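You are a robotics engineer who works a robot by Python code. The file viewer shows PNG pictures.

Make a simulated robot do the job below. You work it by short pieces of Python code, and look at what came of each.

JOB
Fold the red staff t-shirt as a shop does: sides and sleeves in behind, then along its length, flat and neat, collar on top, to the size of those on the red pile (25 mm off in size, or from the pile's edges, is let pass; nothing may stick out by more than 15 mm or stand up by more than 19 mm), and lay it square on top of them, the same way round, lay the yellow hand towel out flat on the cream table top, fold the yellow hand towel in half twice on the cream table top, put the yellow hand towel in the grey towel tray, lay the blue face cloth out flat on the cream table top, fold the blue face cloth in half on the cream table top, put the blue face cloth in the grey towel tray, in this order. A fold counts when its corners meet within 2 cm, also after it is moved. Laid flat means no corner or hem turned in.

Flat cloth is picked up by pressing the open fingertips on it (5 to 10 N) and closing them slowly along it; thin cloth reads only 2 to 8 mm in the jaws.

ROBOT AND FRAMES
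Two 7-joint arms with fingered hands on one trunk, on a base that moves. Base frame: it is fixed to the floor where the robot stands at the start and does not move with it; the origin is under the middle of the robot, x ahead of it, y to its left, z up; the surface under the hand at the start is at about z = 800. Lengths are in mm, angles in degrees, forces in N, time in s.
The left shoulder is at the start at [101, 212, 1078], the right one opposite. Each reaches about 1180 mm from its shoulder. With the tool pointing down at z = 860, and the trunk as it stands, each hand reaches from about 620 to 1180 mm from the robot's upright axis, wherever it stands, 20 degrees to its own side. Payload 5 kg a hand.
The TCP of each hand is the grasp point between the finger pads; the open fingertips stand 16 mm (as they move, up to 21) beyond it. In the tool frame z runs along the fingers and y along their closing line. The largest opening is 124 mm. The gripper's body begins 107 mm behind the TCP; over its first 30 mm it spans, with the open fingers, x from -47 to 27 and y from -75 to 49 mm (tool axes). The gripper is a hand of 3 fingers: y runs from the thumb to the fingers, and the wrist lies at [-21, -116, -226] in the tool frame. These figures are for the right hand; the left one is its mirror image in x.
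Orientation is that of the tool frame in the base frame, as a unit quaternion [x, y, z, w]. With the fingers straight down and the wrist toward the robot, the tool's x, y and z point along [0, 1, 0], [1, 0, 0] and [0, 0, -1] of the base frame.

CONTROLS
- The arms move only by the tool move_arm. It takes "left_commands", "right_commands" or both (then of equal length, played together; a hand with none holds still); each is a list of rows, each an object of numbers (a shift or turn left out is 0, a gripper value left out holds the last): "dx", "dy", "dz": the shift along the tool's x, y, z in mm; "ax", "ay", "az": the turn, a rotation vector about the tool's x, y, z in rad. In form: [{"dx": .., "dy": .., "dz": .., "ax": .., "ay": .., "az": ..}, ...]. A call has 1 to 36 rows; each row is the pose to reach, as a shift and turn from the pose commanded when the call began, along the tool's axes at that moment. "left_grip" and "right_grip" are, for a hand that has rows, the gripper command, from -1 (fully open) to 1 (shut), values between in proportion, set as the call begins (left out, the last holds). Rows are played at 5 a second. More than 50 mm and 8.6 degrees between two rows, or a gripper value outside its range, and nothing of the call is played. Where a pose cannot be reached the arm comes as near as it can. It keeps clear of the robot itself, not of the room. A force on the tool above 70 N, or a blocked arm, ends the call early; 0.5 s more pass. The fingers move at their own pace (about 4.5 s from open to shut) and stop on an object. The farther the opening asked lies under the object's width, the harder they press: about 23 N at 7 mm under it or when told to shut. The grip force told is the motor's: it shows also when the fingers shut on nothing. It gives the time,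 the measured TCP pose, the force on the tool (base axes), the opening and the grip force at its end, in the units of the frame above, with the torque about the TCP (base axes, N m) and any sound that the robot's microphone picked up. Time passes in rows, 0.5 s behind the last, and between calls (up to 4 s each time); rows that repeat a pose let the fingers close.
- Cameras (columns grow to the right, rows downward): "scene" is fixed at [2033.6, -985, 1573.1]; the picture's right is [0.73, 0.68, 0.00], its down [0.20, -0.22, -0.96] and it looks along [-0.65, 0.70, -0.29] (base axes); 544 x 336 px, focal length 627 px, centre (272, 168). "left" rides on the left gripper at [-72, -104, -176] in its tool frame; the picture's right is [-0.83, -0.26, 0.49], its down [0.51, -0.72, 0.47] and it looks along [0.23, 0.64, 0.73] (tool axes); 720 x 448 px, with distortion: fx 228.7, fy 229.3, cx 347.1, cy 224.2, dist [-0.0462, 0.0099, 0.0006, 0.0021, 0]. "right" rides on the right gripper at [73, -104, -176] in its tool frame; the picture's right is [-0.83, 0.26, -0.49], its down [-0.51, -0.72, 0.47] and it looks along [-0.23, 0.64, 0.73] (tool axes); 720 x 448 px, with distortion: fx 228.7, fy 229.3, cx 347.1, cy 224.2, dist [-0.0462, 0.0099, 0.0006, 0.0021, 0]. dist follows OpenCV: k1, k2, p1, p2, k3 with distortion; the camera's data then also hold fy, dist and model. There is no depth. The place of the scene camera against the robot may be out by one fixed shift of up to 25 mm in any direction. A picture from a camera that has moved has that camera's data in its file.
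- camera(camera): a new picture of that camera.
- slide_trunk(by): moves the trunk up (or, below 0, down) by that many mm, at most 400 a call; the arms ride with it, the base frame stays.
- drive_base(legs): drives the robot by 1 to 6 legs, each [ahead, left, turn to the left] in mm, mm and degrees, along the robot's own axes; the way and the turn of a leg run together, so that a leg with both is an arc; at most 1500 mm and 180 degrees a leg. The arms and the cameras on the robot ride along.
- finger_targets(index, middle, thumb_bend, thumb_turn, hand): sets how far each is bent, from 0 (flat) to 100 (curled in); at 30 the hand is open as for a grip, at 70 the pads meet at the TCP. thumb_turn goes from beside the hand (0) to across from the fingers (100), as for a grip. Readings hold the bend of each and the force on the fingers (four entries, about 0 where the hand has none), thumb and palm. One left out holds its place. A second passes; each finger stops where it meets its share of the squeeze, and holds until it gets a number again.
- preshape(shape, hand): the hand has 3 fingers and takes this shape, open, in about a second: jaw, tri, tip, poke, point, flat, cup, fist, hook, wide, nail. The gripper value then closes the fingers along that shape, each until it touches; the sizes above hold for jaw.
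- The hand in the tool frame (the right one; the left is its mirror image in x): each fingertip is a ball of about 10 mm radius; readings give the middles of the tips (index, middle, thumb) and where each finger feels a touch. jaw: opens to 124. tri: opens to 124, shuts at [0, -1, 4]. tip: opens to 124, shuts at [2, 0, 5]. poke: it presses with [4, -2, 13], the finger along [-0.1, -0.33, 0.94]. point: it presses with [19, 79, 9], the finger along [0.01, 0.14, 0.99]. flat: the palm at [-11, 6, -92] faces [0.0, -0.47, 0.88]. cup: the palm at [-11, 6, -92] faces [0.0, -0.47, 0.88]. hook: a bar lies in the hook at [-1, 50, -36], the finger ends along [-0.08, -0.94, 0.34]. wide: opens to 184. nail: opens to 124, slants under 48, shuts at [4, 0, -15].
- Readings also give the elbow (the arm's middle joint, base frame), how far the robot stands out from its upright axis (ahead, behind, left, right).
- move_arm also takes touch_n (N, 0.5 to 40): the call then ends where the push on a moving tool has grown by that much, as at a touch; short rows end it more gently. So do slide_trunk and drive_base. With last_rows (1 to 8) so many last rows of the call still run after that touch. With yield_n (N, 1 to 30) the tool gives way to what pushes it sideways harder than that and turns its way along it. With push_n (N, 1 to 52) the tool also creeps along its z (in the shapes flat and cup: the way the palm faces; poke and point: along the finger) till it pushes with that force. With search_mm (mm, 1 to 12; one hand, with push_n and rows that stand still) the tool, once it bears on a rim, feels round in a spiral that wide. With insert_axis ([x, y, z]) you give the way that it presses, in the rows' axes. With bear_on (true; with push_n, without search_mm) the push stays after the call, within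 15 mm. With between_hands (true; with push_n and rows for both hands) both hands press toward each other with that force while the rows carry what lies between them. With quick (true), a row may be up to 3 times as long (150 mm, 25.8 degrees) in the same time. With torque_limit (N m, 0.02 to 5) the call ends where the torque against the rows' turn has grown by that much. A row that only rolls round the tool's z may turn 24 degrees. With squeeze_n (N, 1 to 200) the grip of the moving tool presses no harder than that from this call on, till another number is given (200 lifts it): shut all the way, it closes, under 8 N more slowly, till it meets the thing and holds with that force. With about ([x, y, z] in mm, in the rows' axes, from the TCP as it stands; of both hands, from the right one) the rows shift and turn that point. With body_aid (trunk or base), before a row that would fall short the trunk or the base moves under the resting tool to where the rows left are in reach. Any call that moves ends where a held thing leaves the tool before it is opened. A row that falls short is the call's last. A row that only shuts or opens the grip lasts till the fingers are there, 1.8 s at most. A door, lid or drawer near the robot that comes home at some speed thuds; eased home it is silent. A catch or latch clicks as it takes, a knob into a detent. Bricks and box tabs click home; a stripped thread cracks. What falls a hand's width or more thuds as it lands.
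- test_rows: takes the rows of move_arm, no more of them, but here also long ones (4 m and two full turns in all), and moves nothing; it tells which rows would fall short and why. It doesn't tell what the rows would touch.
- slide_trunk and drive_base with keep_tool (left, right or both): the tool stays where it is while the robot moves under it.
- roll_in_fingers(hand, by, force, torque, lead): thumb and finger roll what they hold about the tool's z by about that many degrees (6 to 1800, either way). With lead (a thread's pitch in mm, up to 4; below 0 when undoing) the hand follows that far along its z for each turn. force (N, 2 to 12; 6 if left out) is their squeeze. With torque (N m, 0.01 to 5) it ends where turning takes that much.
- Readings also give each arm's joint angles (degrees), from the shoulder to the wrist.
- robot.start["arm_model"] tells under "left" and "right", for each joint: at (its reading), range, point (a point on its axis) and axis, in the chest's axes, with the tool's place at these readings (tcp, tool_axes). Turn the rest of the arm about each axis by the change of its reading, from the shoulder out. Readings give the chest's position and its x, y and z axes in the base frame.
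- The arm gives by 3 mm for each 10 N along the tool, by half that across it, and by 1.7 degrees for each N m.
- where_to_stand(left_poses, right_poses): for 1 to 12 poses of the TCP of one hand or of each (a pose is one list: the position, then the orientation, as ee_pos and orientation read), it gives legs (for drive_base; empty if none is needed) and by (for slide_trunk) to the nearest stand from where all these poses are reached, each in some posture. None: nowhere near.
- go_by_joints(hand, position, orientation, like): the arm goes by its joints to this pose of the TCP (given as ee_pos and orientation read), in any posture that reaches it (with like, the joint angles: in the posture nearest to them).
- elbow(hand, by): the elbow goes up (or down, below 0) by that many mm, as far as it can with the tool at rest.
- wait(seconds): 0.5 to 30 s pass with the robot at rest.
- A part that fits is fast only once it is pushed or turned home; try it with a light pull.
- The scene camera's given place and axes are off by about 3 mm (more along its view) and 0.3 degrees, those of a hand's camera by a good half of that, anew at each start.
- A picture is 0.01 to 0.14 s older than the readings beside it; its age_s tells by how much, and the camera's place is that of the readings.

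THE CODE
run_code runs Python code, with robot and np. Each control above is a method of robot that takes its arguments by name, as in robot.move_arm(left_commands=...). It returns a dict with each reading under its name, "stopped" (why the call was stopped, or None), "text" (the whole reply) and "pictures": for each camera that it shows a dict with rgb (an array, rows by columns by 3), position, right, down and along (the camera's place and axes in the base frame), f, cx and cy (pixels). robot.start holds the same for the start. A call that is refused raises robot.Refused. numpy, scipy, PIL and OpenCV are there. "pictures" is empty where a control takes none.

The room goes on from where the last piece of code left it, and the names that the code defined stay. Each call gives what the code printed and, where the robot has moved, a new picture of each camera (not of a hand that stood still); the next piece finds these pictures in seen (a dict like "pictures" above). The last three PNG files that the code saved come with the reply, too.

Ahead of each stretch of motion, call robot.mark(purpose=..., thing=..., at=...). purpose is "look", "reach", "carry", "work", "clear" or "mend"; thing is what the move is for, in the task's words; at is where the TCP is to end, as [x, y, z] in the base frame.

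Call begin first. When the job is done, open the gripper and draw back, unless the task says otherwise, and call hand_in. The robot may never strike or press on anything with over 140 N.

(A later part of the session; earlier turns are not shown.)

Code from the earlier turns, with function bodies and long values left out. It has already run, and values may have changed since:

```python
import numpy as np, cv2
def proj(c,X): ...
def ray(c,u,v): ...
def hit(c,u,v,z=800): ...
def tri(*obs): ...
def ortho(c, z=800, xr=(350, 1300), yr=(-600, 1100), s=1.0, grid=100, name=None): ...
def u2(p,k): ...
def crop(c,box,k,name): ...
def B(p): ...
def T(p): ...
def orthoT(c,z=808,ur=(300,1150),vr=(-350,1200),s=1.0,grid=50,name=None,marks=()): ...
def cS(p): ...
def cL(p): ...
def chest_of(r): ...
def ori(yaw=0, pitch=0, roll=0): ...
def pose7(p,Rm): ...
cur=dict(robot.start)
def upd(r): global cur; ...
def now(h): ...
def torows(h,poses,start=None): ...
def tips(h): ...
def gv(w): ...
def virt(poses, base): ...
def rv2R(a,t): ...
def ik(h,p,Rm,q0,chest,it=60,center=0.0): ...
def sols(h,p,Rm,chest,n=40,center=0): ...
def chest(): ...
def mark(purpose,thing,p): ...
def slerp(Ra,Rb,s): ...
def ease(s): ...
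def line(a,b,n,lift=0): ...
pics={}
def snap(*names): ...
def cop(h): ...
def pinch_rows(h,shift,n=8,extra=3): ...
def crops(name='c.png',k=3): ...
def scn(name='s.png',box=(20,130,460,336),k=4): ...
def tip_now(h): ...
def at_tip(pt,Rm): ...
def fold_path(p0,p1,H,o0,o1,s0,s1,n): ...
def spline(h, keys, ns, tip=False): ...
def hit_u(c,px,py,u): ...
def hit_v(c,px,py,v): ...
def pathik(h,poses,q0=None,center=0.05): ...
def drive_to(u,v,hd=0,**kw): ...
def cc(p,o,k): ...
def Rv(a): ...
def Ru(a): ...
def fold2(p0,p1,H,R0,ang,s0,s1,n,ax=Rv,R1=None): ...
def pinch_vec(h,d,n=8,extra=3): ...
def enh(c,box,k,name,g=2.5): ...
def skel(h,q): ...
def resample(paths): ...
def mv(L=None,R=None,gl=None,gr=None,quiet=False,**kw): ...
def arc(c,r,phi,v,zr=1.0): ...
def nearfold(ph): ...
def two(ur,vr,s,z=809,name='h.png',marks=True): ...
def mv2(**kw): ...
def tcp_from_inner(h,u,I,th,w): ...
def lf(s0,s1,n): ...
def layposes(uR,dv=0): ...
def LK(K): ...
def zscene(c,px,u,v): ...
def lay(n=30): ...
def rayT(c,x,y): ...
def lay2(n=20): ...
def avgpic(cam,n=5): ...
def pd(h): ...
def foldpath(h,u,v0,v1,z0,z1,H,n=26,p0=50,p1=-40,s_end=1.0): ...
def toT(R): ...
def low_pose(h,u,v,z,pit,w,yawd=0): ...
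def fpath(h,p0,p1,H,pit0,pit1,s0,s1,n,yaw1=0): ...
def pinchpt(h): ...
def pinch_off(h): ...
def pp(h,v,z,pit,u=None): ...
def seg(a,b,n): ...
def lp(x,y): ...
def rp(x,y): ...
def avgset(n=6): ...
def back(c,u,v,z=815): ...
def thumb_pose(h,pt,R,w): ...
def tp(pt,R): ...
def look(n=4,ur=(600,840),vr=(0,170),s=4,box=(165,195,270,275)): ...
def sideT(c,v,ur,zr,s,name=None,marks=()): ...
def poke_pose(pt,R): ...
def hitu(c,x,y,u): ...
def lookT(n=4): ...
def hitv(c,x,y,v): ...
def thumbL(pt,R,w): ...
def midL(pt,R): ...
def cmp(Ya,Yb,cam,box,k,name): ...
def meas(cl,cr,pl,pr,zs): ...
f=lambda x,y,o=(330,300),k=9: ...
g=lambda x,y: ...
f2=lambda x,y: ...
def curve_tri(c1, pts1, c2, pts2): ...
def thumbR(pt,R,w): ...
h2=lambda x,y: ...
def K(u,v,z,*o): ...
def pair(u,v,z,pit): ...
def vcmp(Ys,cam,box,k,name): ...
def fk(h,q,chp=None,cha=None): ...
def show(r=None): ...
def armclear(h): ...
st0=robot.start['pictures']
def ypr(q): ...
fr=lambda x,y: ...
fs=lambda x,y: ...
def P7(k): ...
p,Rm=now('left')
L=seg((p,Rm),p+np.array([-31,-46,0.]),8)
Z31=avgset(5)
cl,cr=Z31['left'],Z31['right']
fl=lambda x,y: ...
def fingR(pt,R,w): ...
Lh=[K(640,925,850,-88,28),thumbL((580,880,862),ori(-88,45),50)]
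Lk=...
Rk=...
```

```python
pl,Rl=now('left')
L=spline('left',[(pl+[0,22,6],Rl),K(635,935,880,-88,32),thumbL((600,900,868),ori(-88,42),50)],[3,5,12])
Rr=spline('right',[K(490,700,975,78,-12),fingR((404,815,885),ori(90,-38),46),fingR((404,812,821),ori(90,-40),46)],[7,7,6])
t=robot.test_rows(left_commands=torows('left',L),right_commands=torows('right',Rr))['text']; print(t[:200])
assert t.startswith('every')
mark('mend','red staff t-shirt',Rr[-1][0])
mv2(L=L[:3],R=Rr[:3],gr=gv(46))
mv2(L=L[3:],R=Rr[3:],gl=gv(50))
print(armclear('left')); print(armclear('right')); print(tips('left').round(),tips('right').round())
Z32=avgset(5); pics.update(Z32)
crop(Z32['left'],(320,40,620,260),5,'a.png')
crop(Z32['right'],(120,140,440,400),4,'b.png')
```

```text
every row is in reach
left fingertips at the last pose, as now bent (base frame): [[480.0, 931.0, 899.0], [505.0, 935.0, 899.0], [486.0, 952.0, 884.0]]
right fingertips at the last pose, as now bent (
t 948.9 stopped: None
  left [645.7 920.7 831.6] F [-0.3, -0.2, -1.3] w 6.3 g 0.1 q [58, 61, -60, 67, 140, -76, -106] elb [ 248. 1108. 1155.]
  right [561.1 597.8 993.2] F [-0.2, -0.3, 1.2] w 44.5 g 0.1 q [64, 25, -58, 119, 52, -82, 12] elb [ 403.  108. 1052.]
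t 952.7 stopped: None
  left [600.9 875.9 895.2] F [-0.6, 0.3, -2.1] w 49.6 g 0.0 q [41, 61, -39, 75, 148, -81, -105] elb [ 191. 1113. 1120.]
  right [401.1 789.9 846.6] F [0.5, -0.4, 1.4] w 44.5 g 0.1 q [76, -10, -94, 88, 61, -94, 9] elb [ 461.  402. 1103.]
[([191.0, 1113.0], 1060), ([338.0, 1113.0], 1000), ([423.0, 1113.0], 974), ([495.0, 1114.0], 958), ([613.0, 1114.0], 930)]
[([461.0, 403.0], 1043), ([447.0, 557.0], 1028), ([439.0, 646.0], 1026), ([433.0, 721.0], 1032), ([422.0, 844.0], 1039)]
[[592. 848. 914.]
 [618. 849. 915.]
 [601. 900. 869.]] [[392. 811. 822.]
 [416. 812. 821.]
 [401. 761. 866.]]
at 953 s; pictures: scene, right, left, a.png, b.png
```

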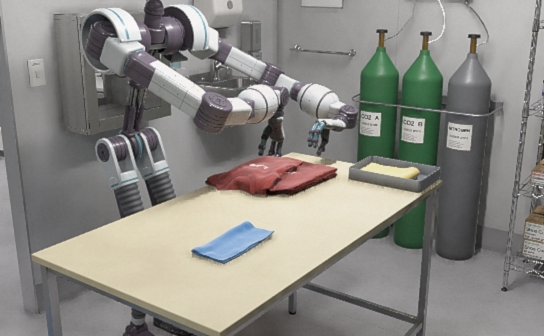

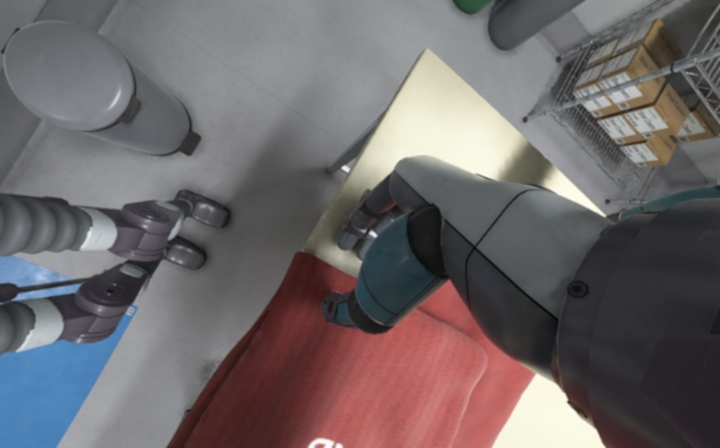

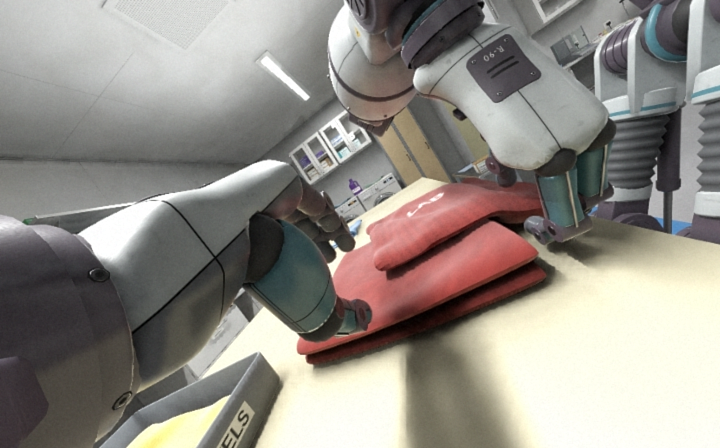

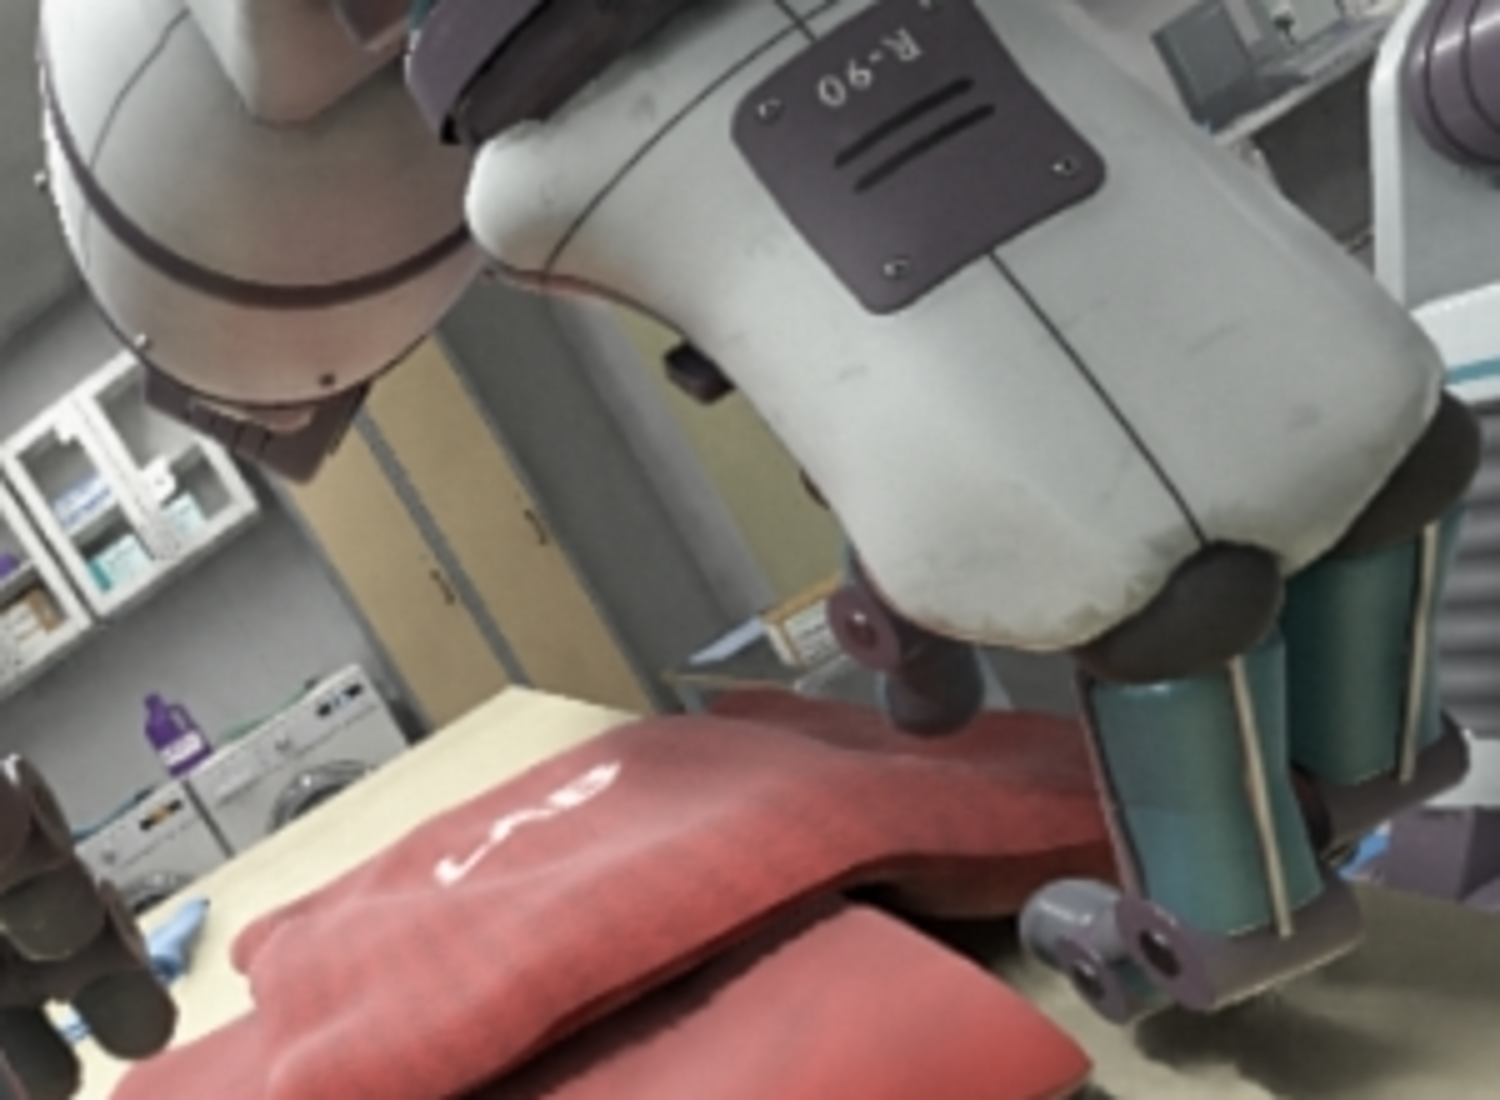

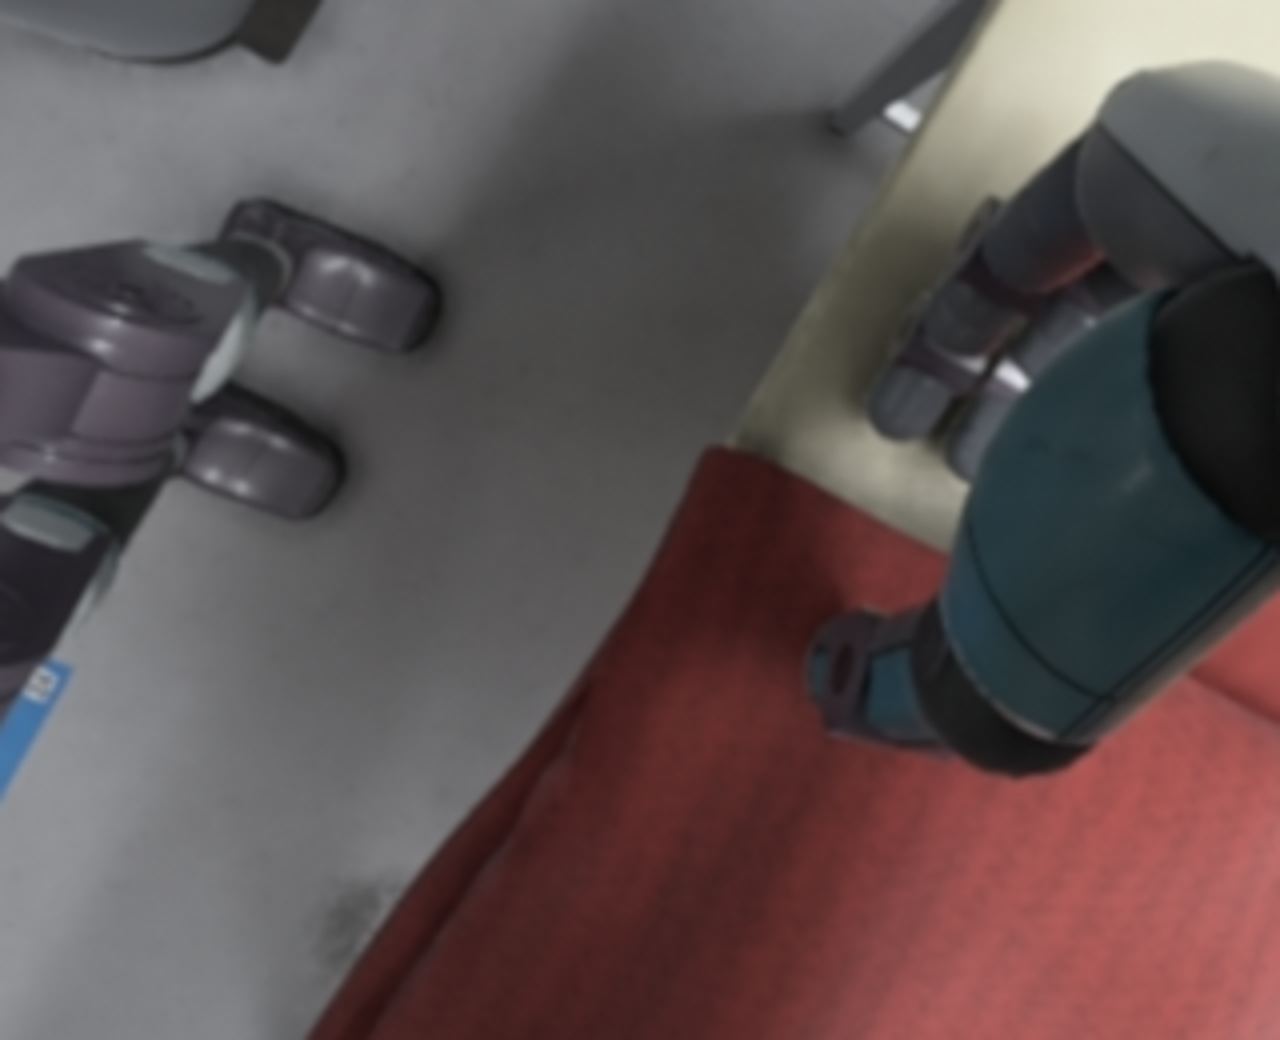

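```python
p,Rm=now('right')
r=mv(R=[(p+np.array([4*min(1,i/3),-6*min(1,i/3),-1.5*i]),Rm) for i in range(1,6)],touch_n=1.5)
print(tips('right').round(1))
Z33=avgset(4); pics.update(Z33)
orthoT(Z33['right'],828,(330,480),(690,870),5,grid=10,name='h.png',marks=tips('right'))
crop(Z33['left'],(430,150,620,270),7,'a.png')
```

```text
t 954.2 stopped: None
  left [601.  875.8 895.5] F [-0.6, 0.3, -1.9] w 49.6 g 0.1 q [41, 61, -39, 75, 148, -81, -105] elb [ 191. 1113. 1120.]
  right [405.1 783.3 838.7] F [0.3, -0.3, 1.4] w 44.5 g 0.1 q [76, -9, -94, 88, 60, -93, 9] elb [ 460.  396. 1100.]
[[396.2 804.1 814.3]
 [420.4 805.9 813.5]
 [405.2 754.9 858.1]]
at 954 s; pictures: scene, right, h.png, a.png
```

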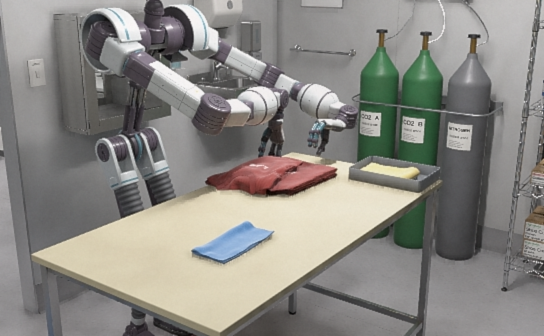

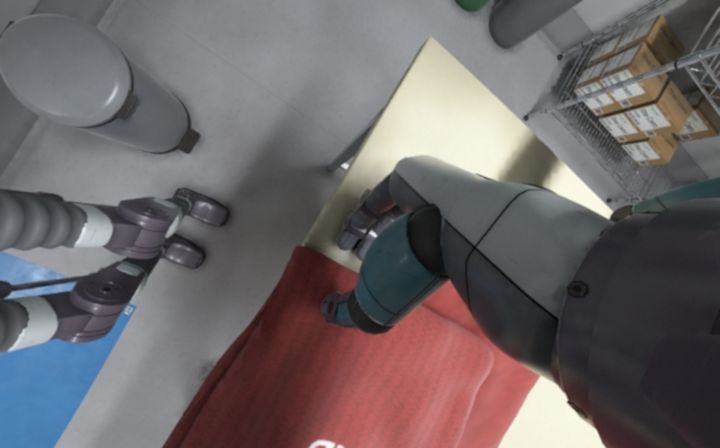

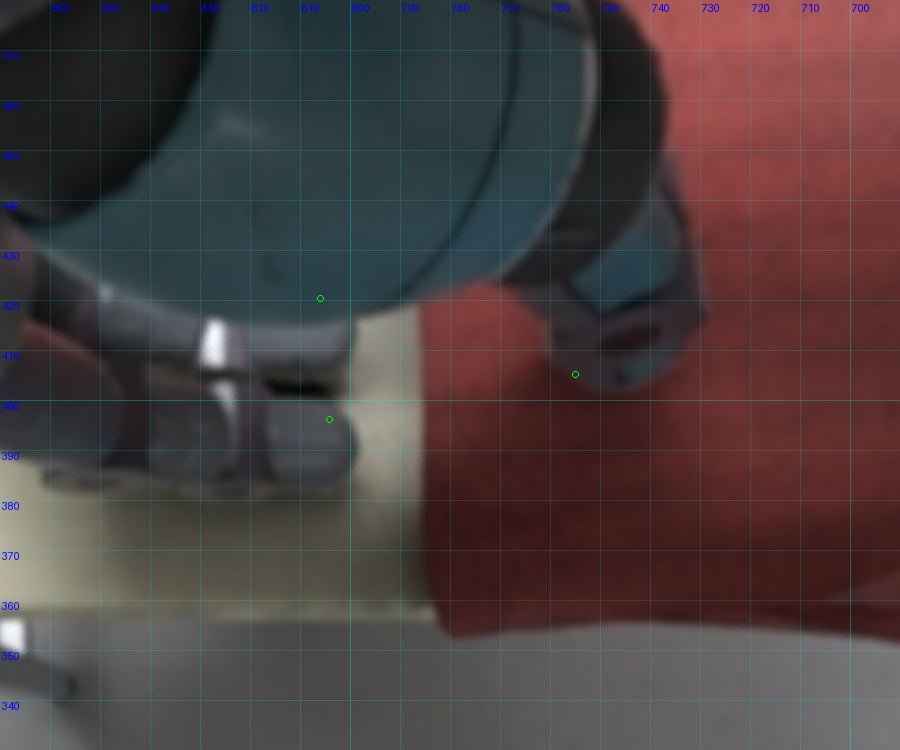

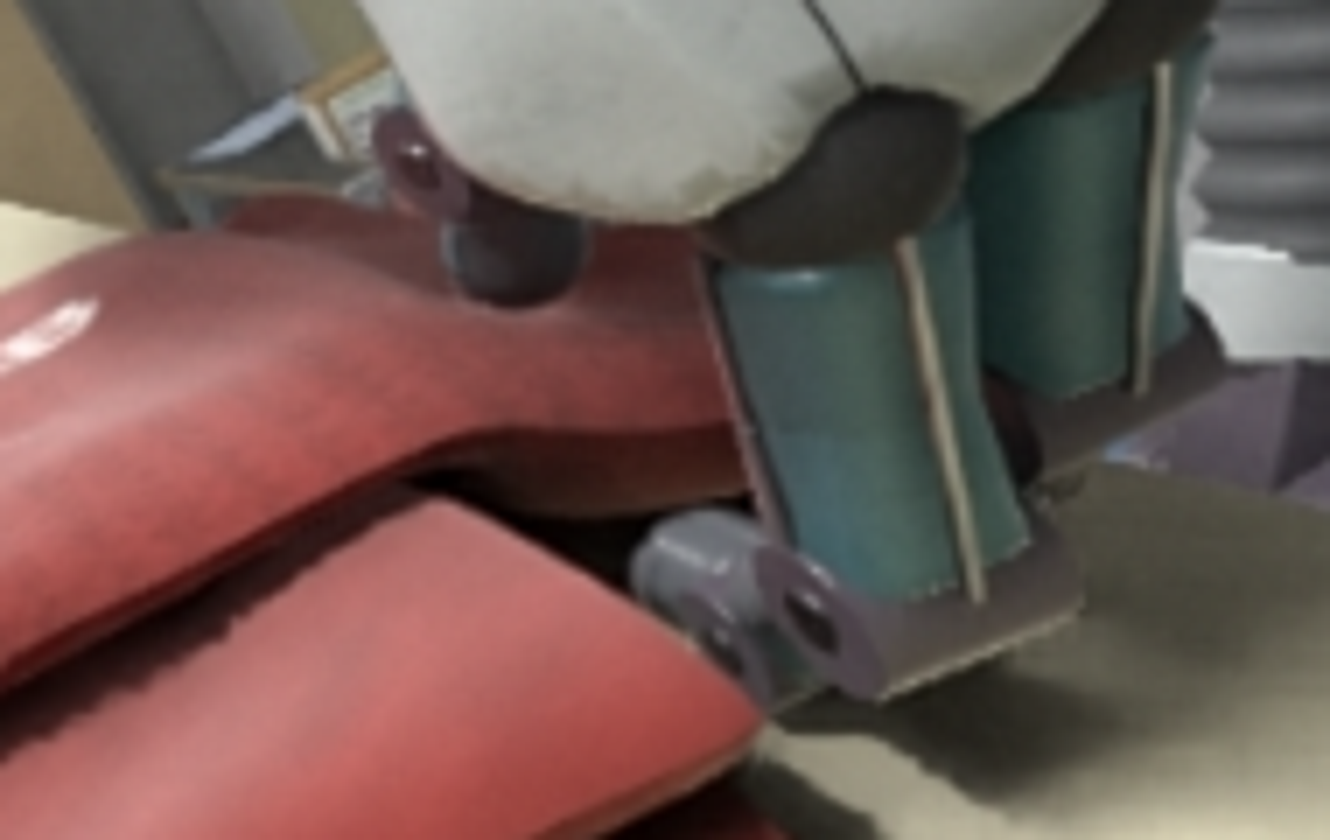

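```python
Rm=now('right')[1]
a_=fingR((409.5,803,814.2),Rm,66); b_=fingR((409.5,760,814.2),Rm,66)
p=now('right')[0]
Rr=[(p+(a_[0]-p)*min(1,i/4),Rm) for i in range(1,6)]+seg(a_,b_[0],9)
mark('mend','red staff t-shirt',b_[0])
r=mv(R=Rr,gr=gv(66),touch_n=5)
print(tips('right').round(1))
Z34=avgset(4); pics.update(Z34)
orthoT(Z34['right'],828,(330,480),(670,850),5,grid=10,name='h.png',marks=tips('right'))
crop(Z34['left'],(400,130,620,270),6,'a.png')
```

```text
t 957.6 stopped: None
  left [601.  875.8 895.3] F [-0.6, 0.4, -2.1] w 49.6 g 0.0 q [41, 61, -39, 75, 148, -81, -105] elb [ 191. 1113. 1120.]
  right [405.4 729.9 845.9] F [0.3, 0.0, 1.5] w 63.6 g 0.1 q [76, -3, -93, 96, 60, -94, 10] elb [ 471.  343. 1097.]
[[396.7 759.7 815.1]
 [421.9 758.7 815.7]
 [405.1 694.6 871.4]]
at 958 s; pictures: scene, right, h.png, a.png
```

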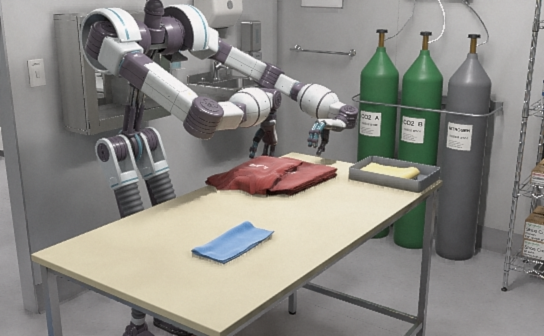

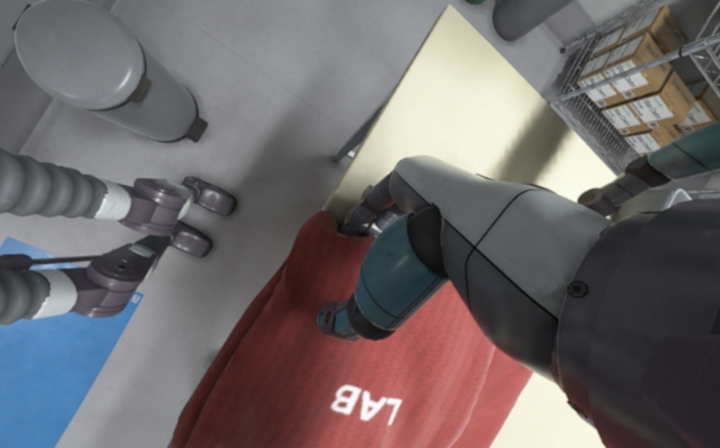

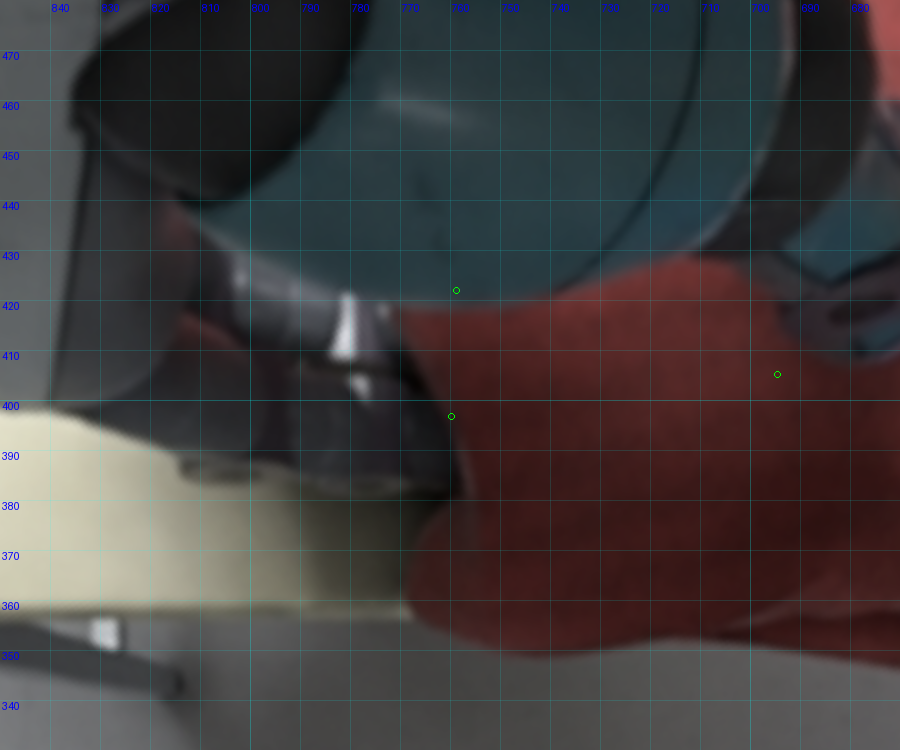

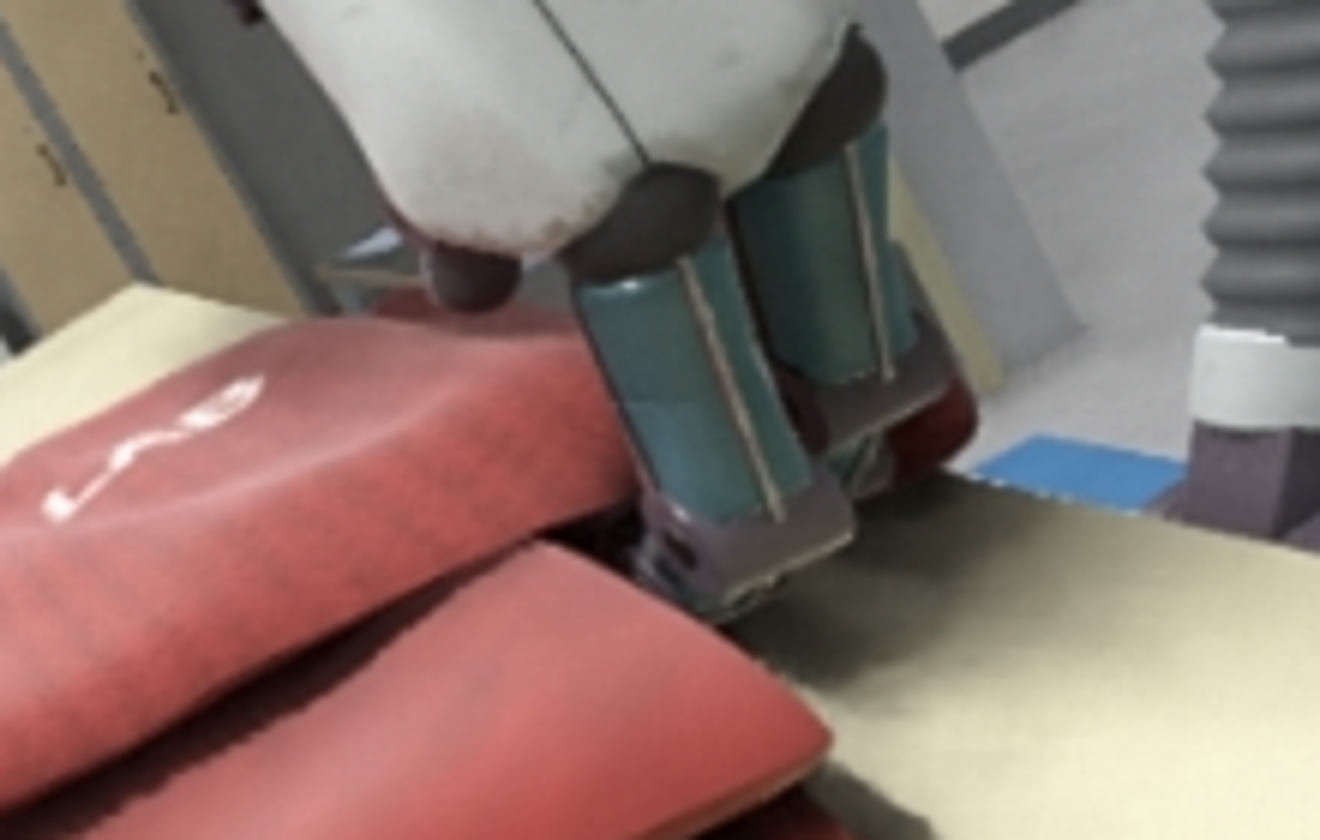

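```python
keys=[fingR((410,760,826),ori(90,-43),66),fingR((413,766,852),ori(90,-56),66)]
Rr=spline('right',keys,[3,6])
mark('mend','red staff t-shirt',Rr[-1][0])
r=mv(R=Rr)
print(tips('right').round(1),armclear('right'))
Z35=avgset(4); pics.update(Z35)
orthoT(Z35['right'],865,(330,480),(670,850),5,grid=10,name='h.png',marks=tips('right'))
crop(Z35['left'],(400,110,620,270),6,'a.png')
```

```text
t 960.7 stopped: None
  left [601.  875.7 895.5] F [-0.6, 0.4, -2.1] w 49.6 g 0.0 q [41, 61, -39, 75, 148, -81, -105] elb [ 191. 1113. 1120.]
  right [409.6 745.8 890.6] F [0.8, -0.2, 1.2] w 63.6 g 0.2 q [80, -14, -95, 84, 68, -108, 10] elb [ 469.  429. 1135.]
[[400.9 765.3 852.5]
 [426.1 764.4 853.3]
 [409.2 719.5 925.3]] [([469.0, 429.0], 1075), ([456.0, 583.0], 1055), ([448.0, 672.0], 1051), ([442.0, 747.0], 1054), ([432.0, 870.0], 1057)]
at 961 s; pictures: scene, right, h.png, a.png
```

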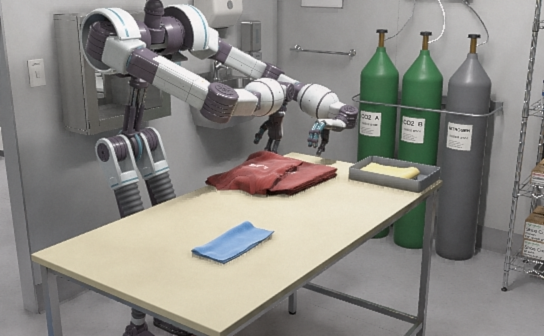

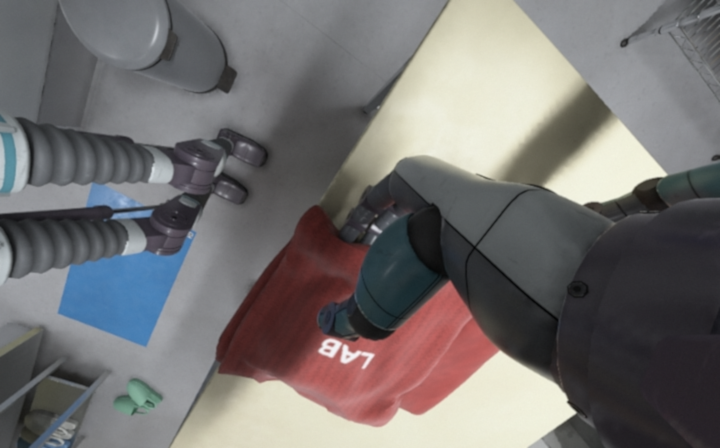

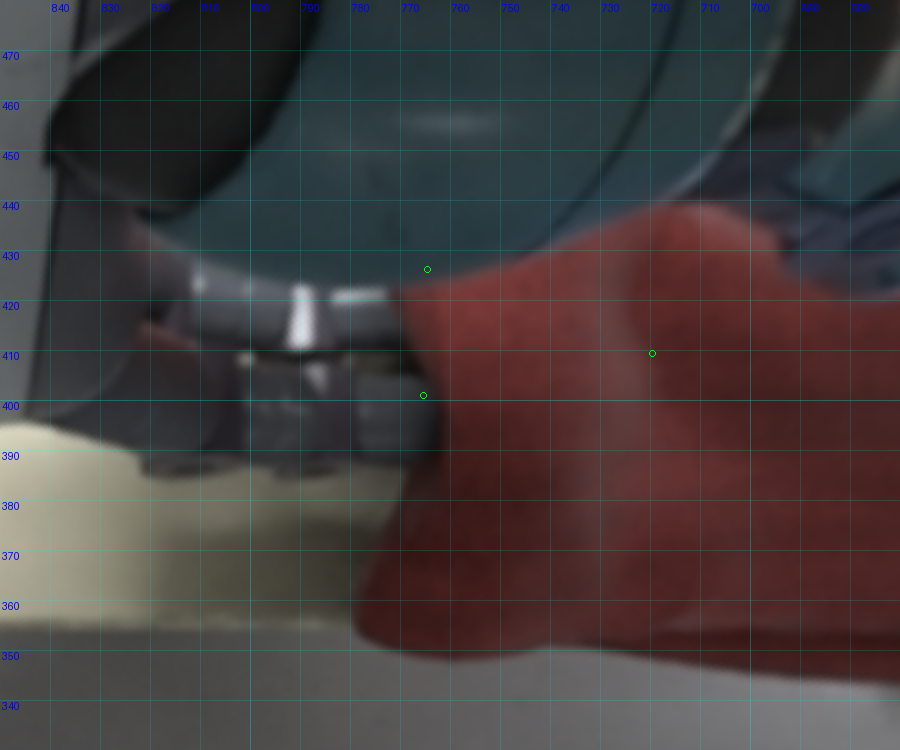

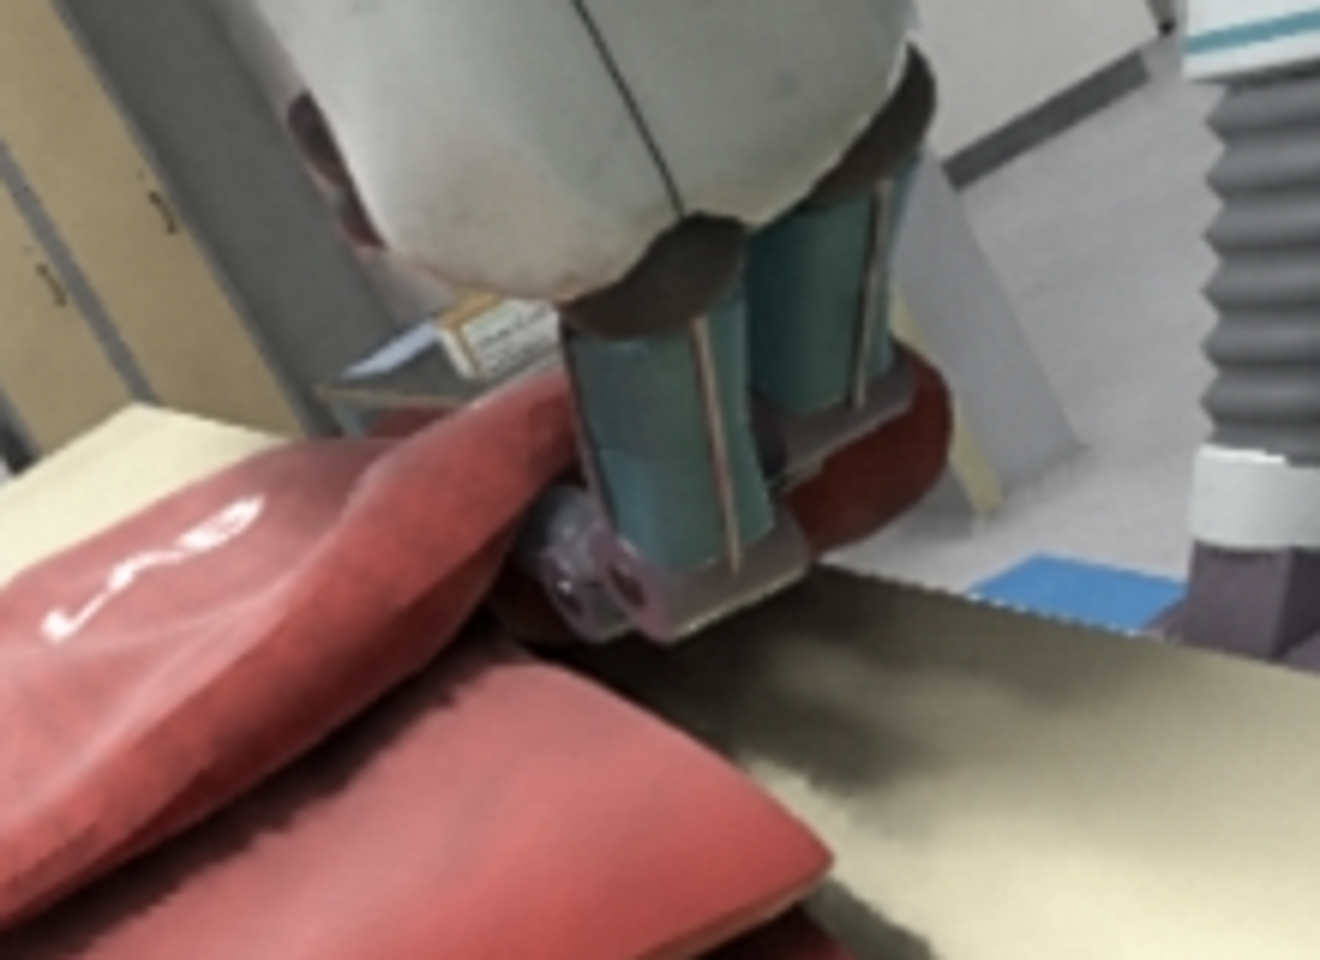

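```python
p,Rm=now('right'); y_=toT(Rm)[:,1]
Rr=[(p+y_*22*min(1,i/8),Rm) for i in range(1,17)]
mark('mend','red staff t-shirt',Rr[-1][0])
r=mv(R=Rr,gr=1)
print(tips('right').round(1),pd('right'),cur['right_finger forces'])
Z36=avgset(4); pics.update(Z36)
crop(Z36['right'],(220,150,480,400),4,'h.png')
crop(Z36['left'],(360,110,620,290),5,'a.png')
```

```text
t 964.0 stopped: None
  left [601.  875.8 895.4] F [-0.7, 0.1, -1.9] w 49.6 g 0.0 q [41, 61, -39, 75, 148, -81, -105] elb [ 191. 1113. 1120.]
  right [409.6 758.5 872.3] F [0.9, -0.2, 1.5] w 0.0 g 14.0 q [79, -15, -96, 81, 67, -107, 9] elb [ 461.  442. 1129.]
[[402.5 756.8 863.8]
 [424.5 758.  863.2]
 [409.  747.3 882.5]] [22.  26.9] [0.0, 0.0, 0.1, 0.1, 0.1, 0.0]
at 964 s; pictures: scene, right, h.png, a.png
```

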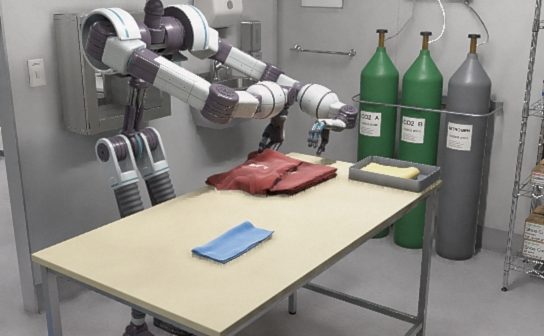

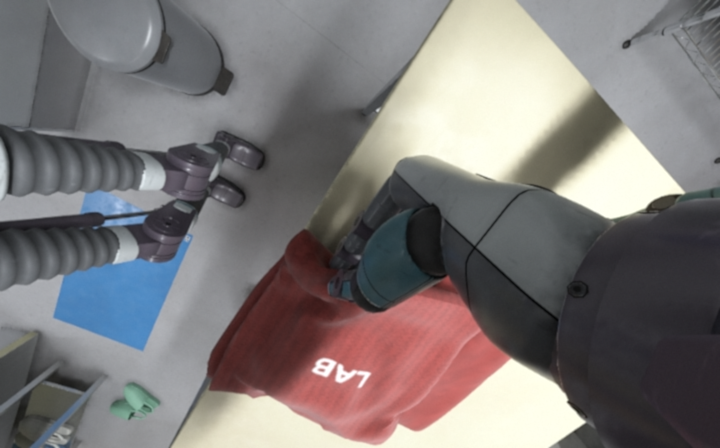

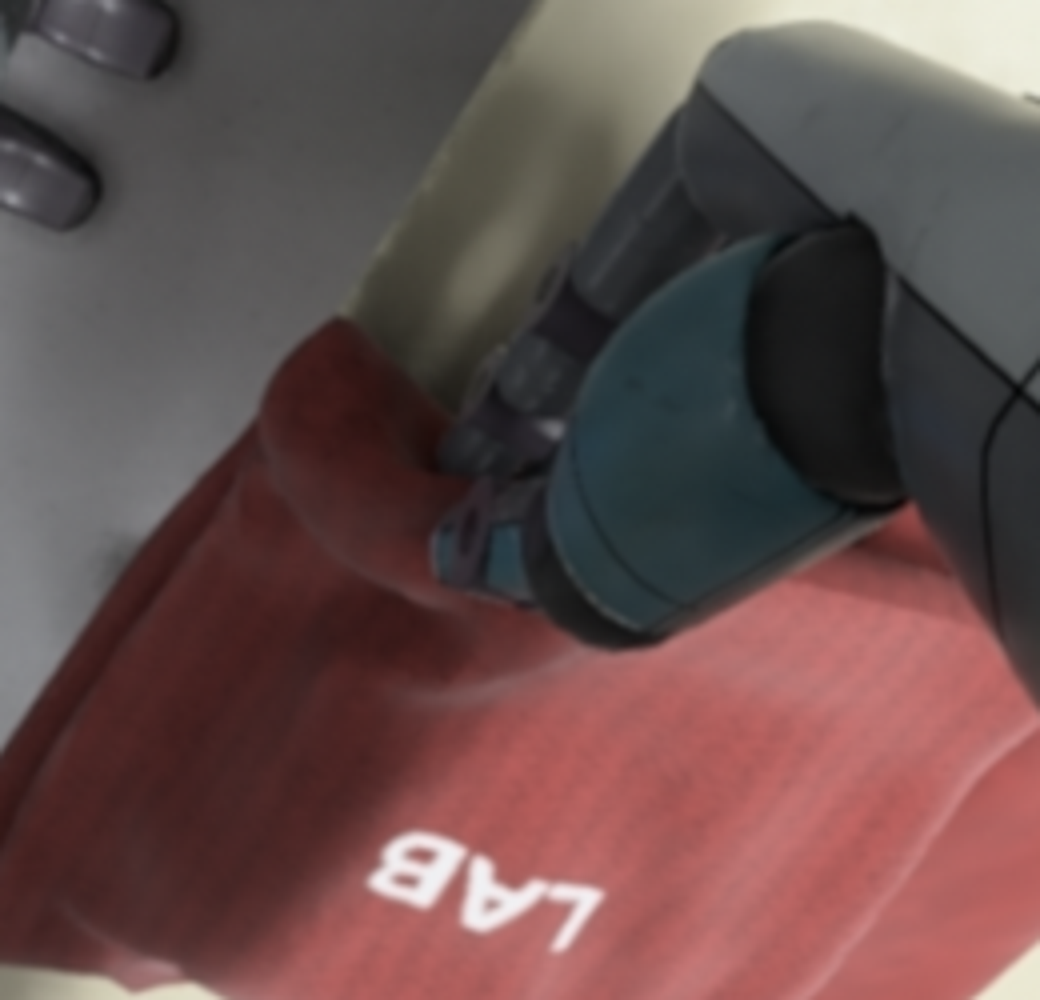

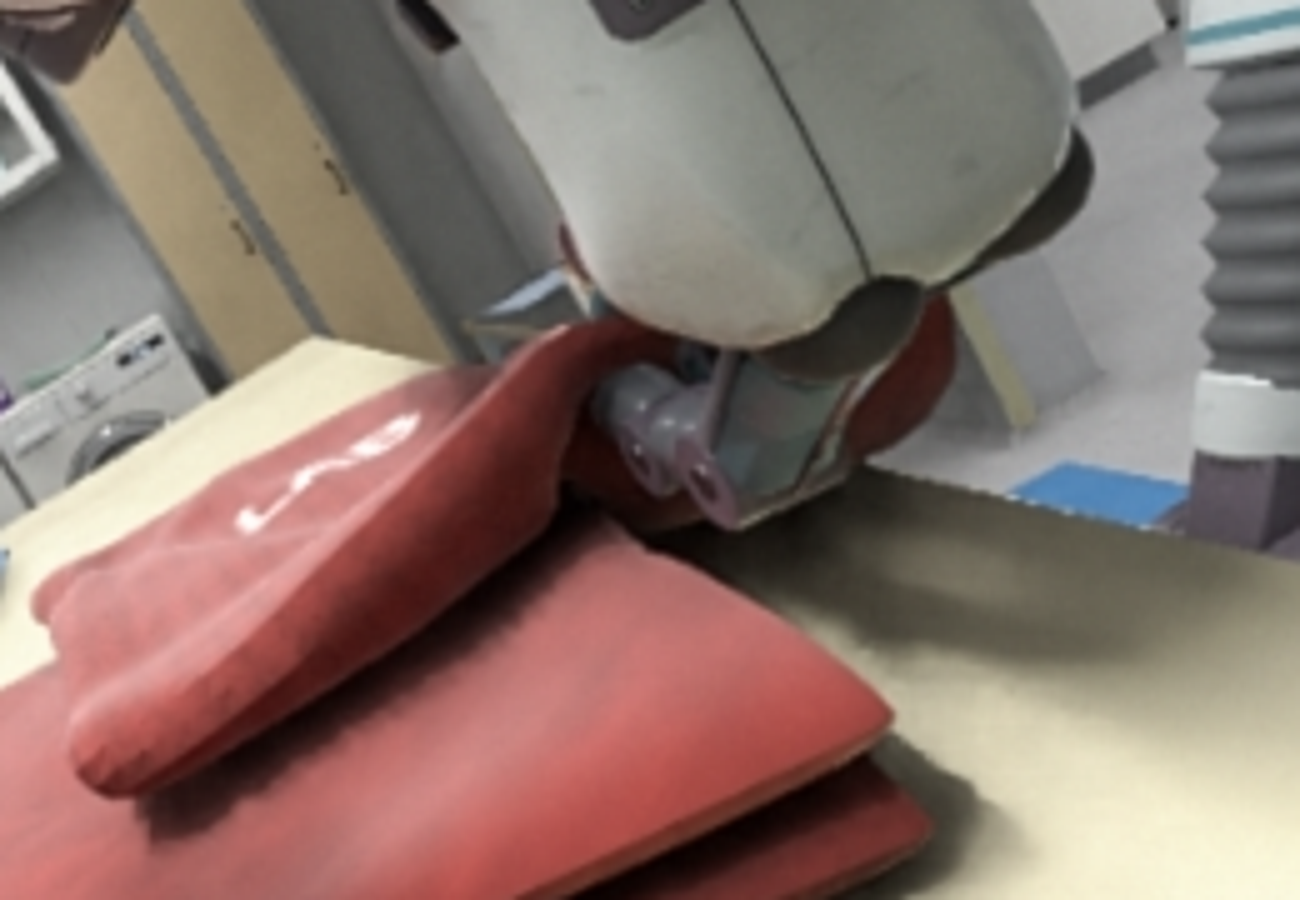

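```python
show(cur); print(pd('right'),tips('left').round(),tips('right').round())
Z37=avgset(4); pics.update(Z37)
crop(Z37['scene'],(192,122,358,202),7,'b.png')
crop(Z37['left'],(320,110,620,310),4,'a.png')
```

```text
t 964.0 stopped: None
  left [601.  875.8 895.4] F [-0.7, 0.1, -1.9] w 49.6 g 0.0 q [41, 61, -39, 75, 148, -81, -105] elb [ 191. 1113. 1120.]
  right [409.6 758.5 872.3] F [0.9, -0.2, 1.5] w 0.0 g 14.0 q [79, -15, -96, 81, 67, -107, 9] elb [ 461.  442. 1129.]
[22.  26.9] [[592. 847. 914.]
 [618. 849. 915.]
 [601. 900. 869.]] [[403. 757. 864.]
 [425. 758. 863.]
 [409. 747. 882.]]
at 964 s; pictures: b.png, a.png
```

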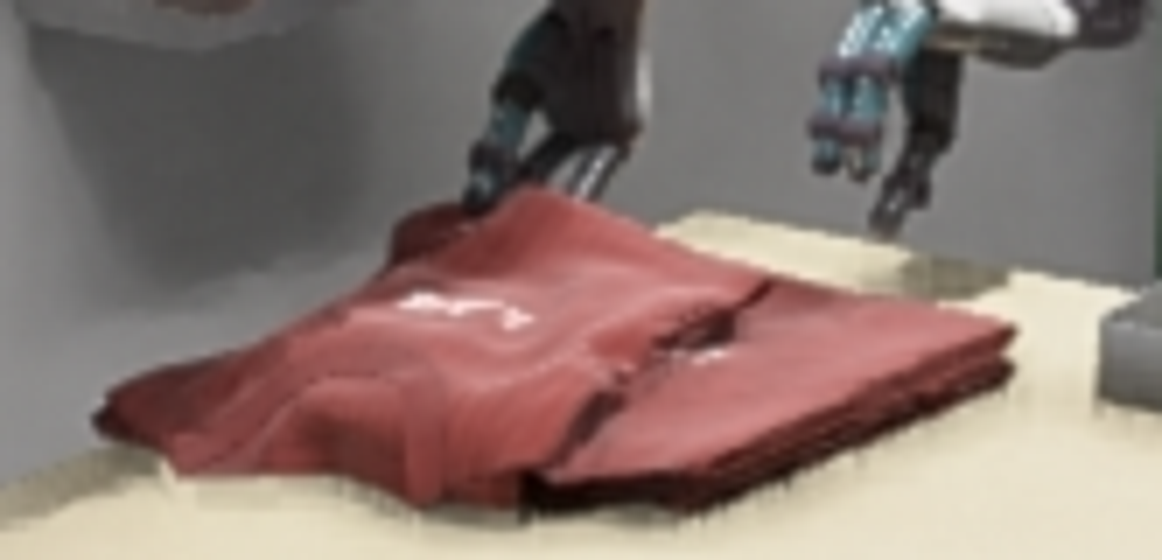

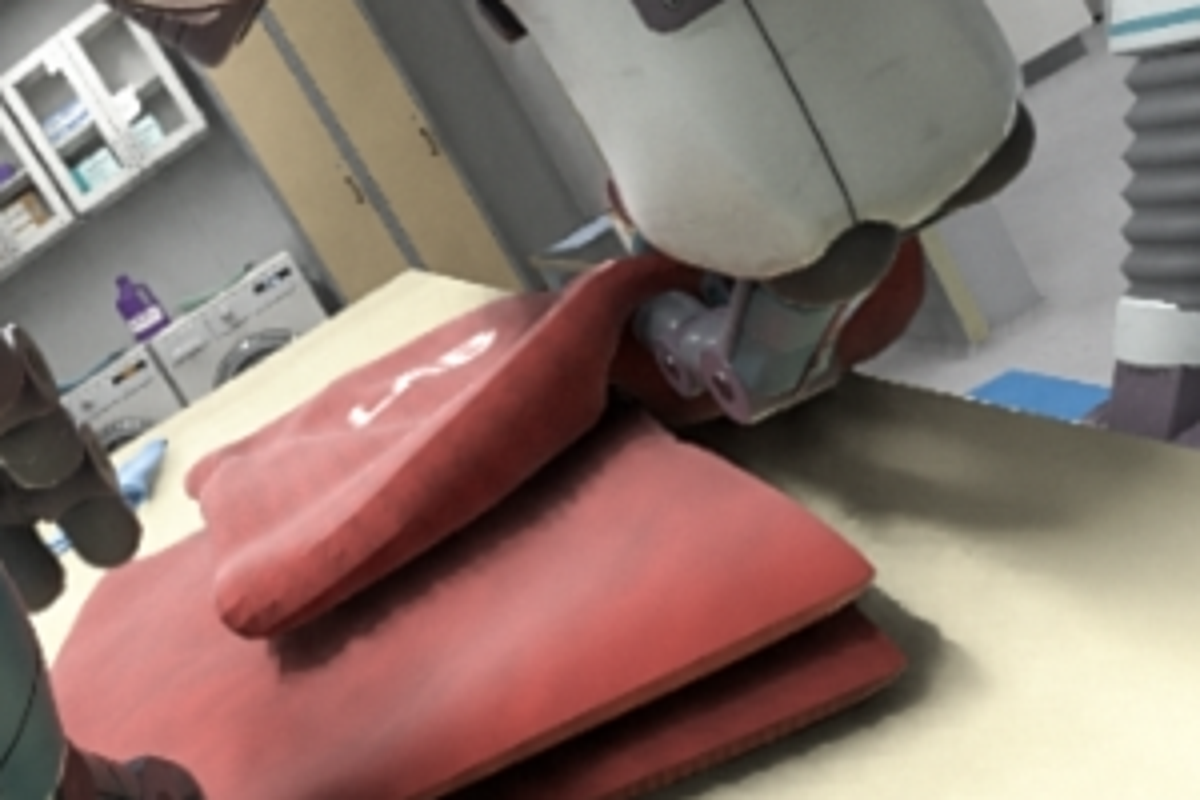

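```python
Rr=spline('right',[K(420,758,910,90,-52),K(435,752,955,90,-46)],[5,6])
L=spline('left',[thumbL((575,850,860),ori(-88,44),60),thumbL((560,830,855),ori(-88,45),60)],[7,4])
t=robot.test_rows(left_commands=torows('left',L),right_commands=torows('right',Rr))['text']; print(t[:200])
assert t.startswith('every')
mark('mend','red staff t-shirt',L[-1][0])
r=mv(L=L,R=Rr,gl=gv(60))
print(pd('right'),tips('left').round(),tips('right').round()); print(armclear('left'))
Z38=avgset(4); pics.update(Z38)
crop(Z38['scene'],(192,102,358,202),7,'b.png')
crop(Z38['left'],(280,90,600,360),4,'a.png')
```

```text
every row is in reach
left fingertips at the last pose, as now bent (base frame): [[451.0, 839.0, 908.0], [476.0, 844.0, 909.0], [452.0, 891.0, 860.0]]
right fingertips at the last pose, as now bent (
t 966.7 stopped: None
  left [561.1 804.4 887.7] F [-0.7, 0.4, -2.1] w 58.0 g 0.1 q [32, 60, -34, 86, 147, -73, -104] elb [ 157. 1112. 1101.]
  right [435.8 751.5 955. ] F [0.7, -0.7, 0.7] w 0.0 g 14.2 q [86, -9, -90, 91, 72, -102, 10] elb [ 499.  393. 1180.]
[22. 27.] [[553. 773. 912.]
 [578. 774. 911.]
 [560. 832. 857.]] [[429. 751. 946.]
 [451. 752. 946.]
 [435. 739. 963.]]
[([157.0, 1112.0], 1040), ([303.0, 1089.0], 981), ([386.0, 1076.0], 954), ([457.0, 1064.0], 939), ([574.0, 1046.0], 911)]
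at 967 s; pictures: scene, right, left, b.png, a.png
```

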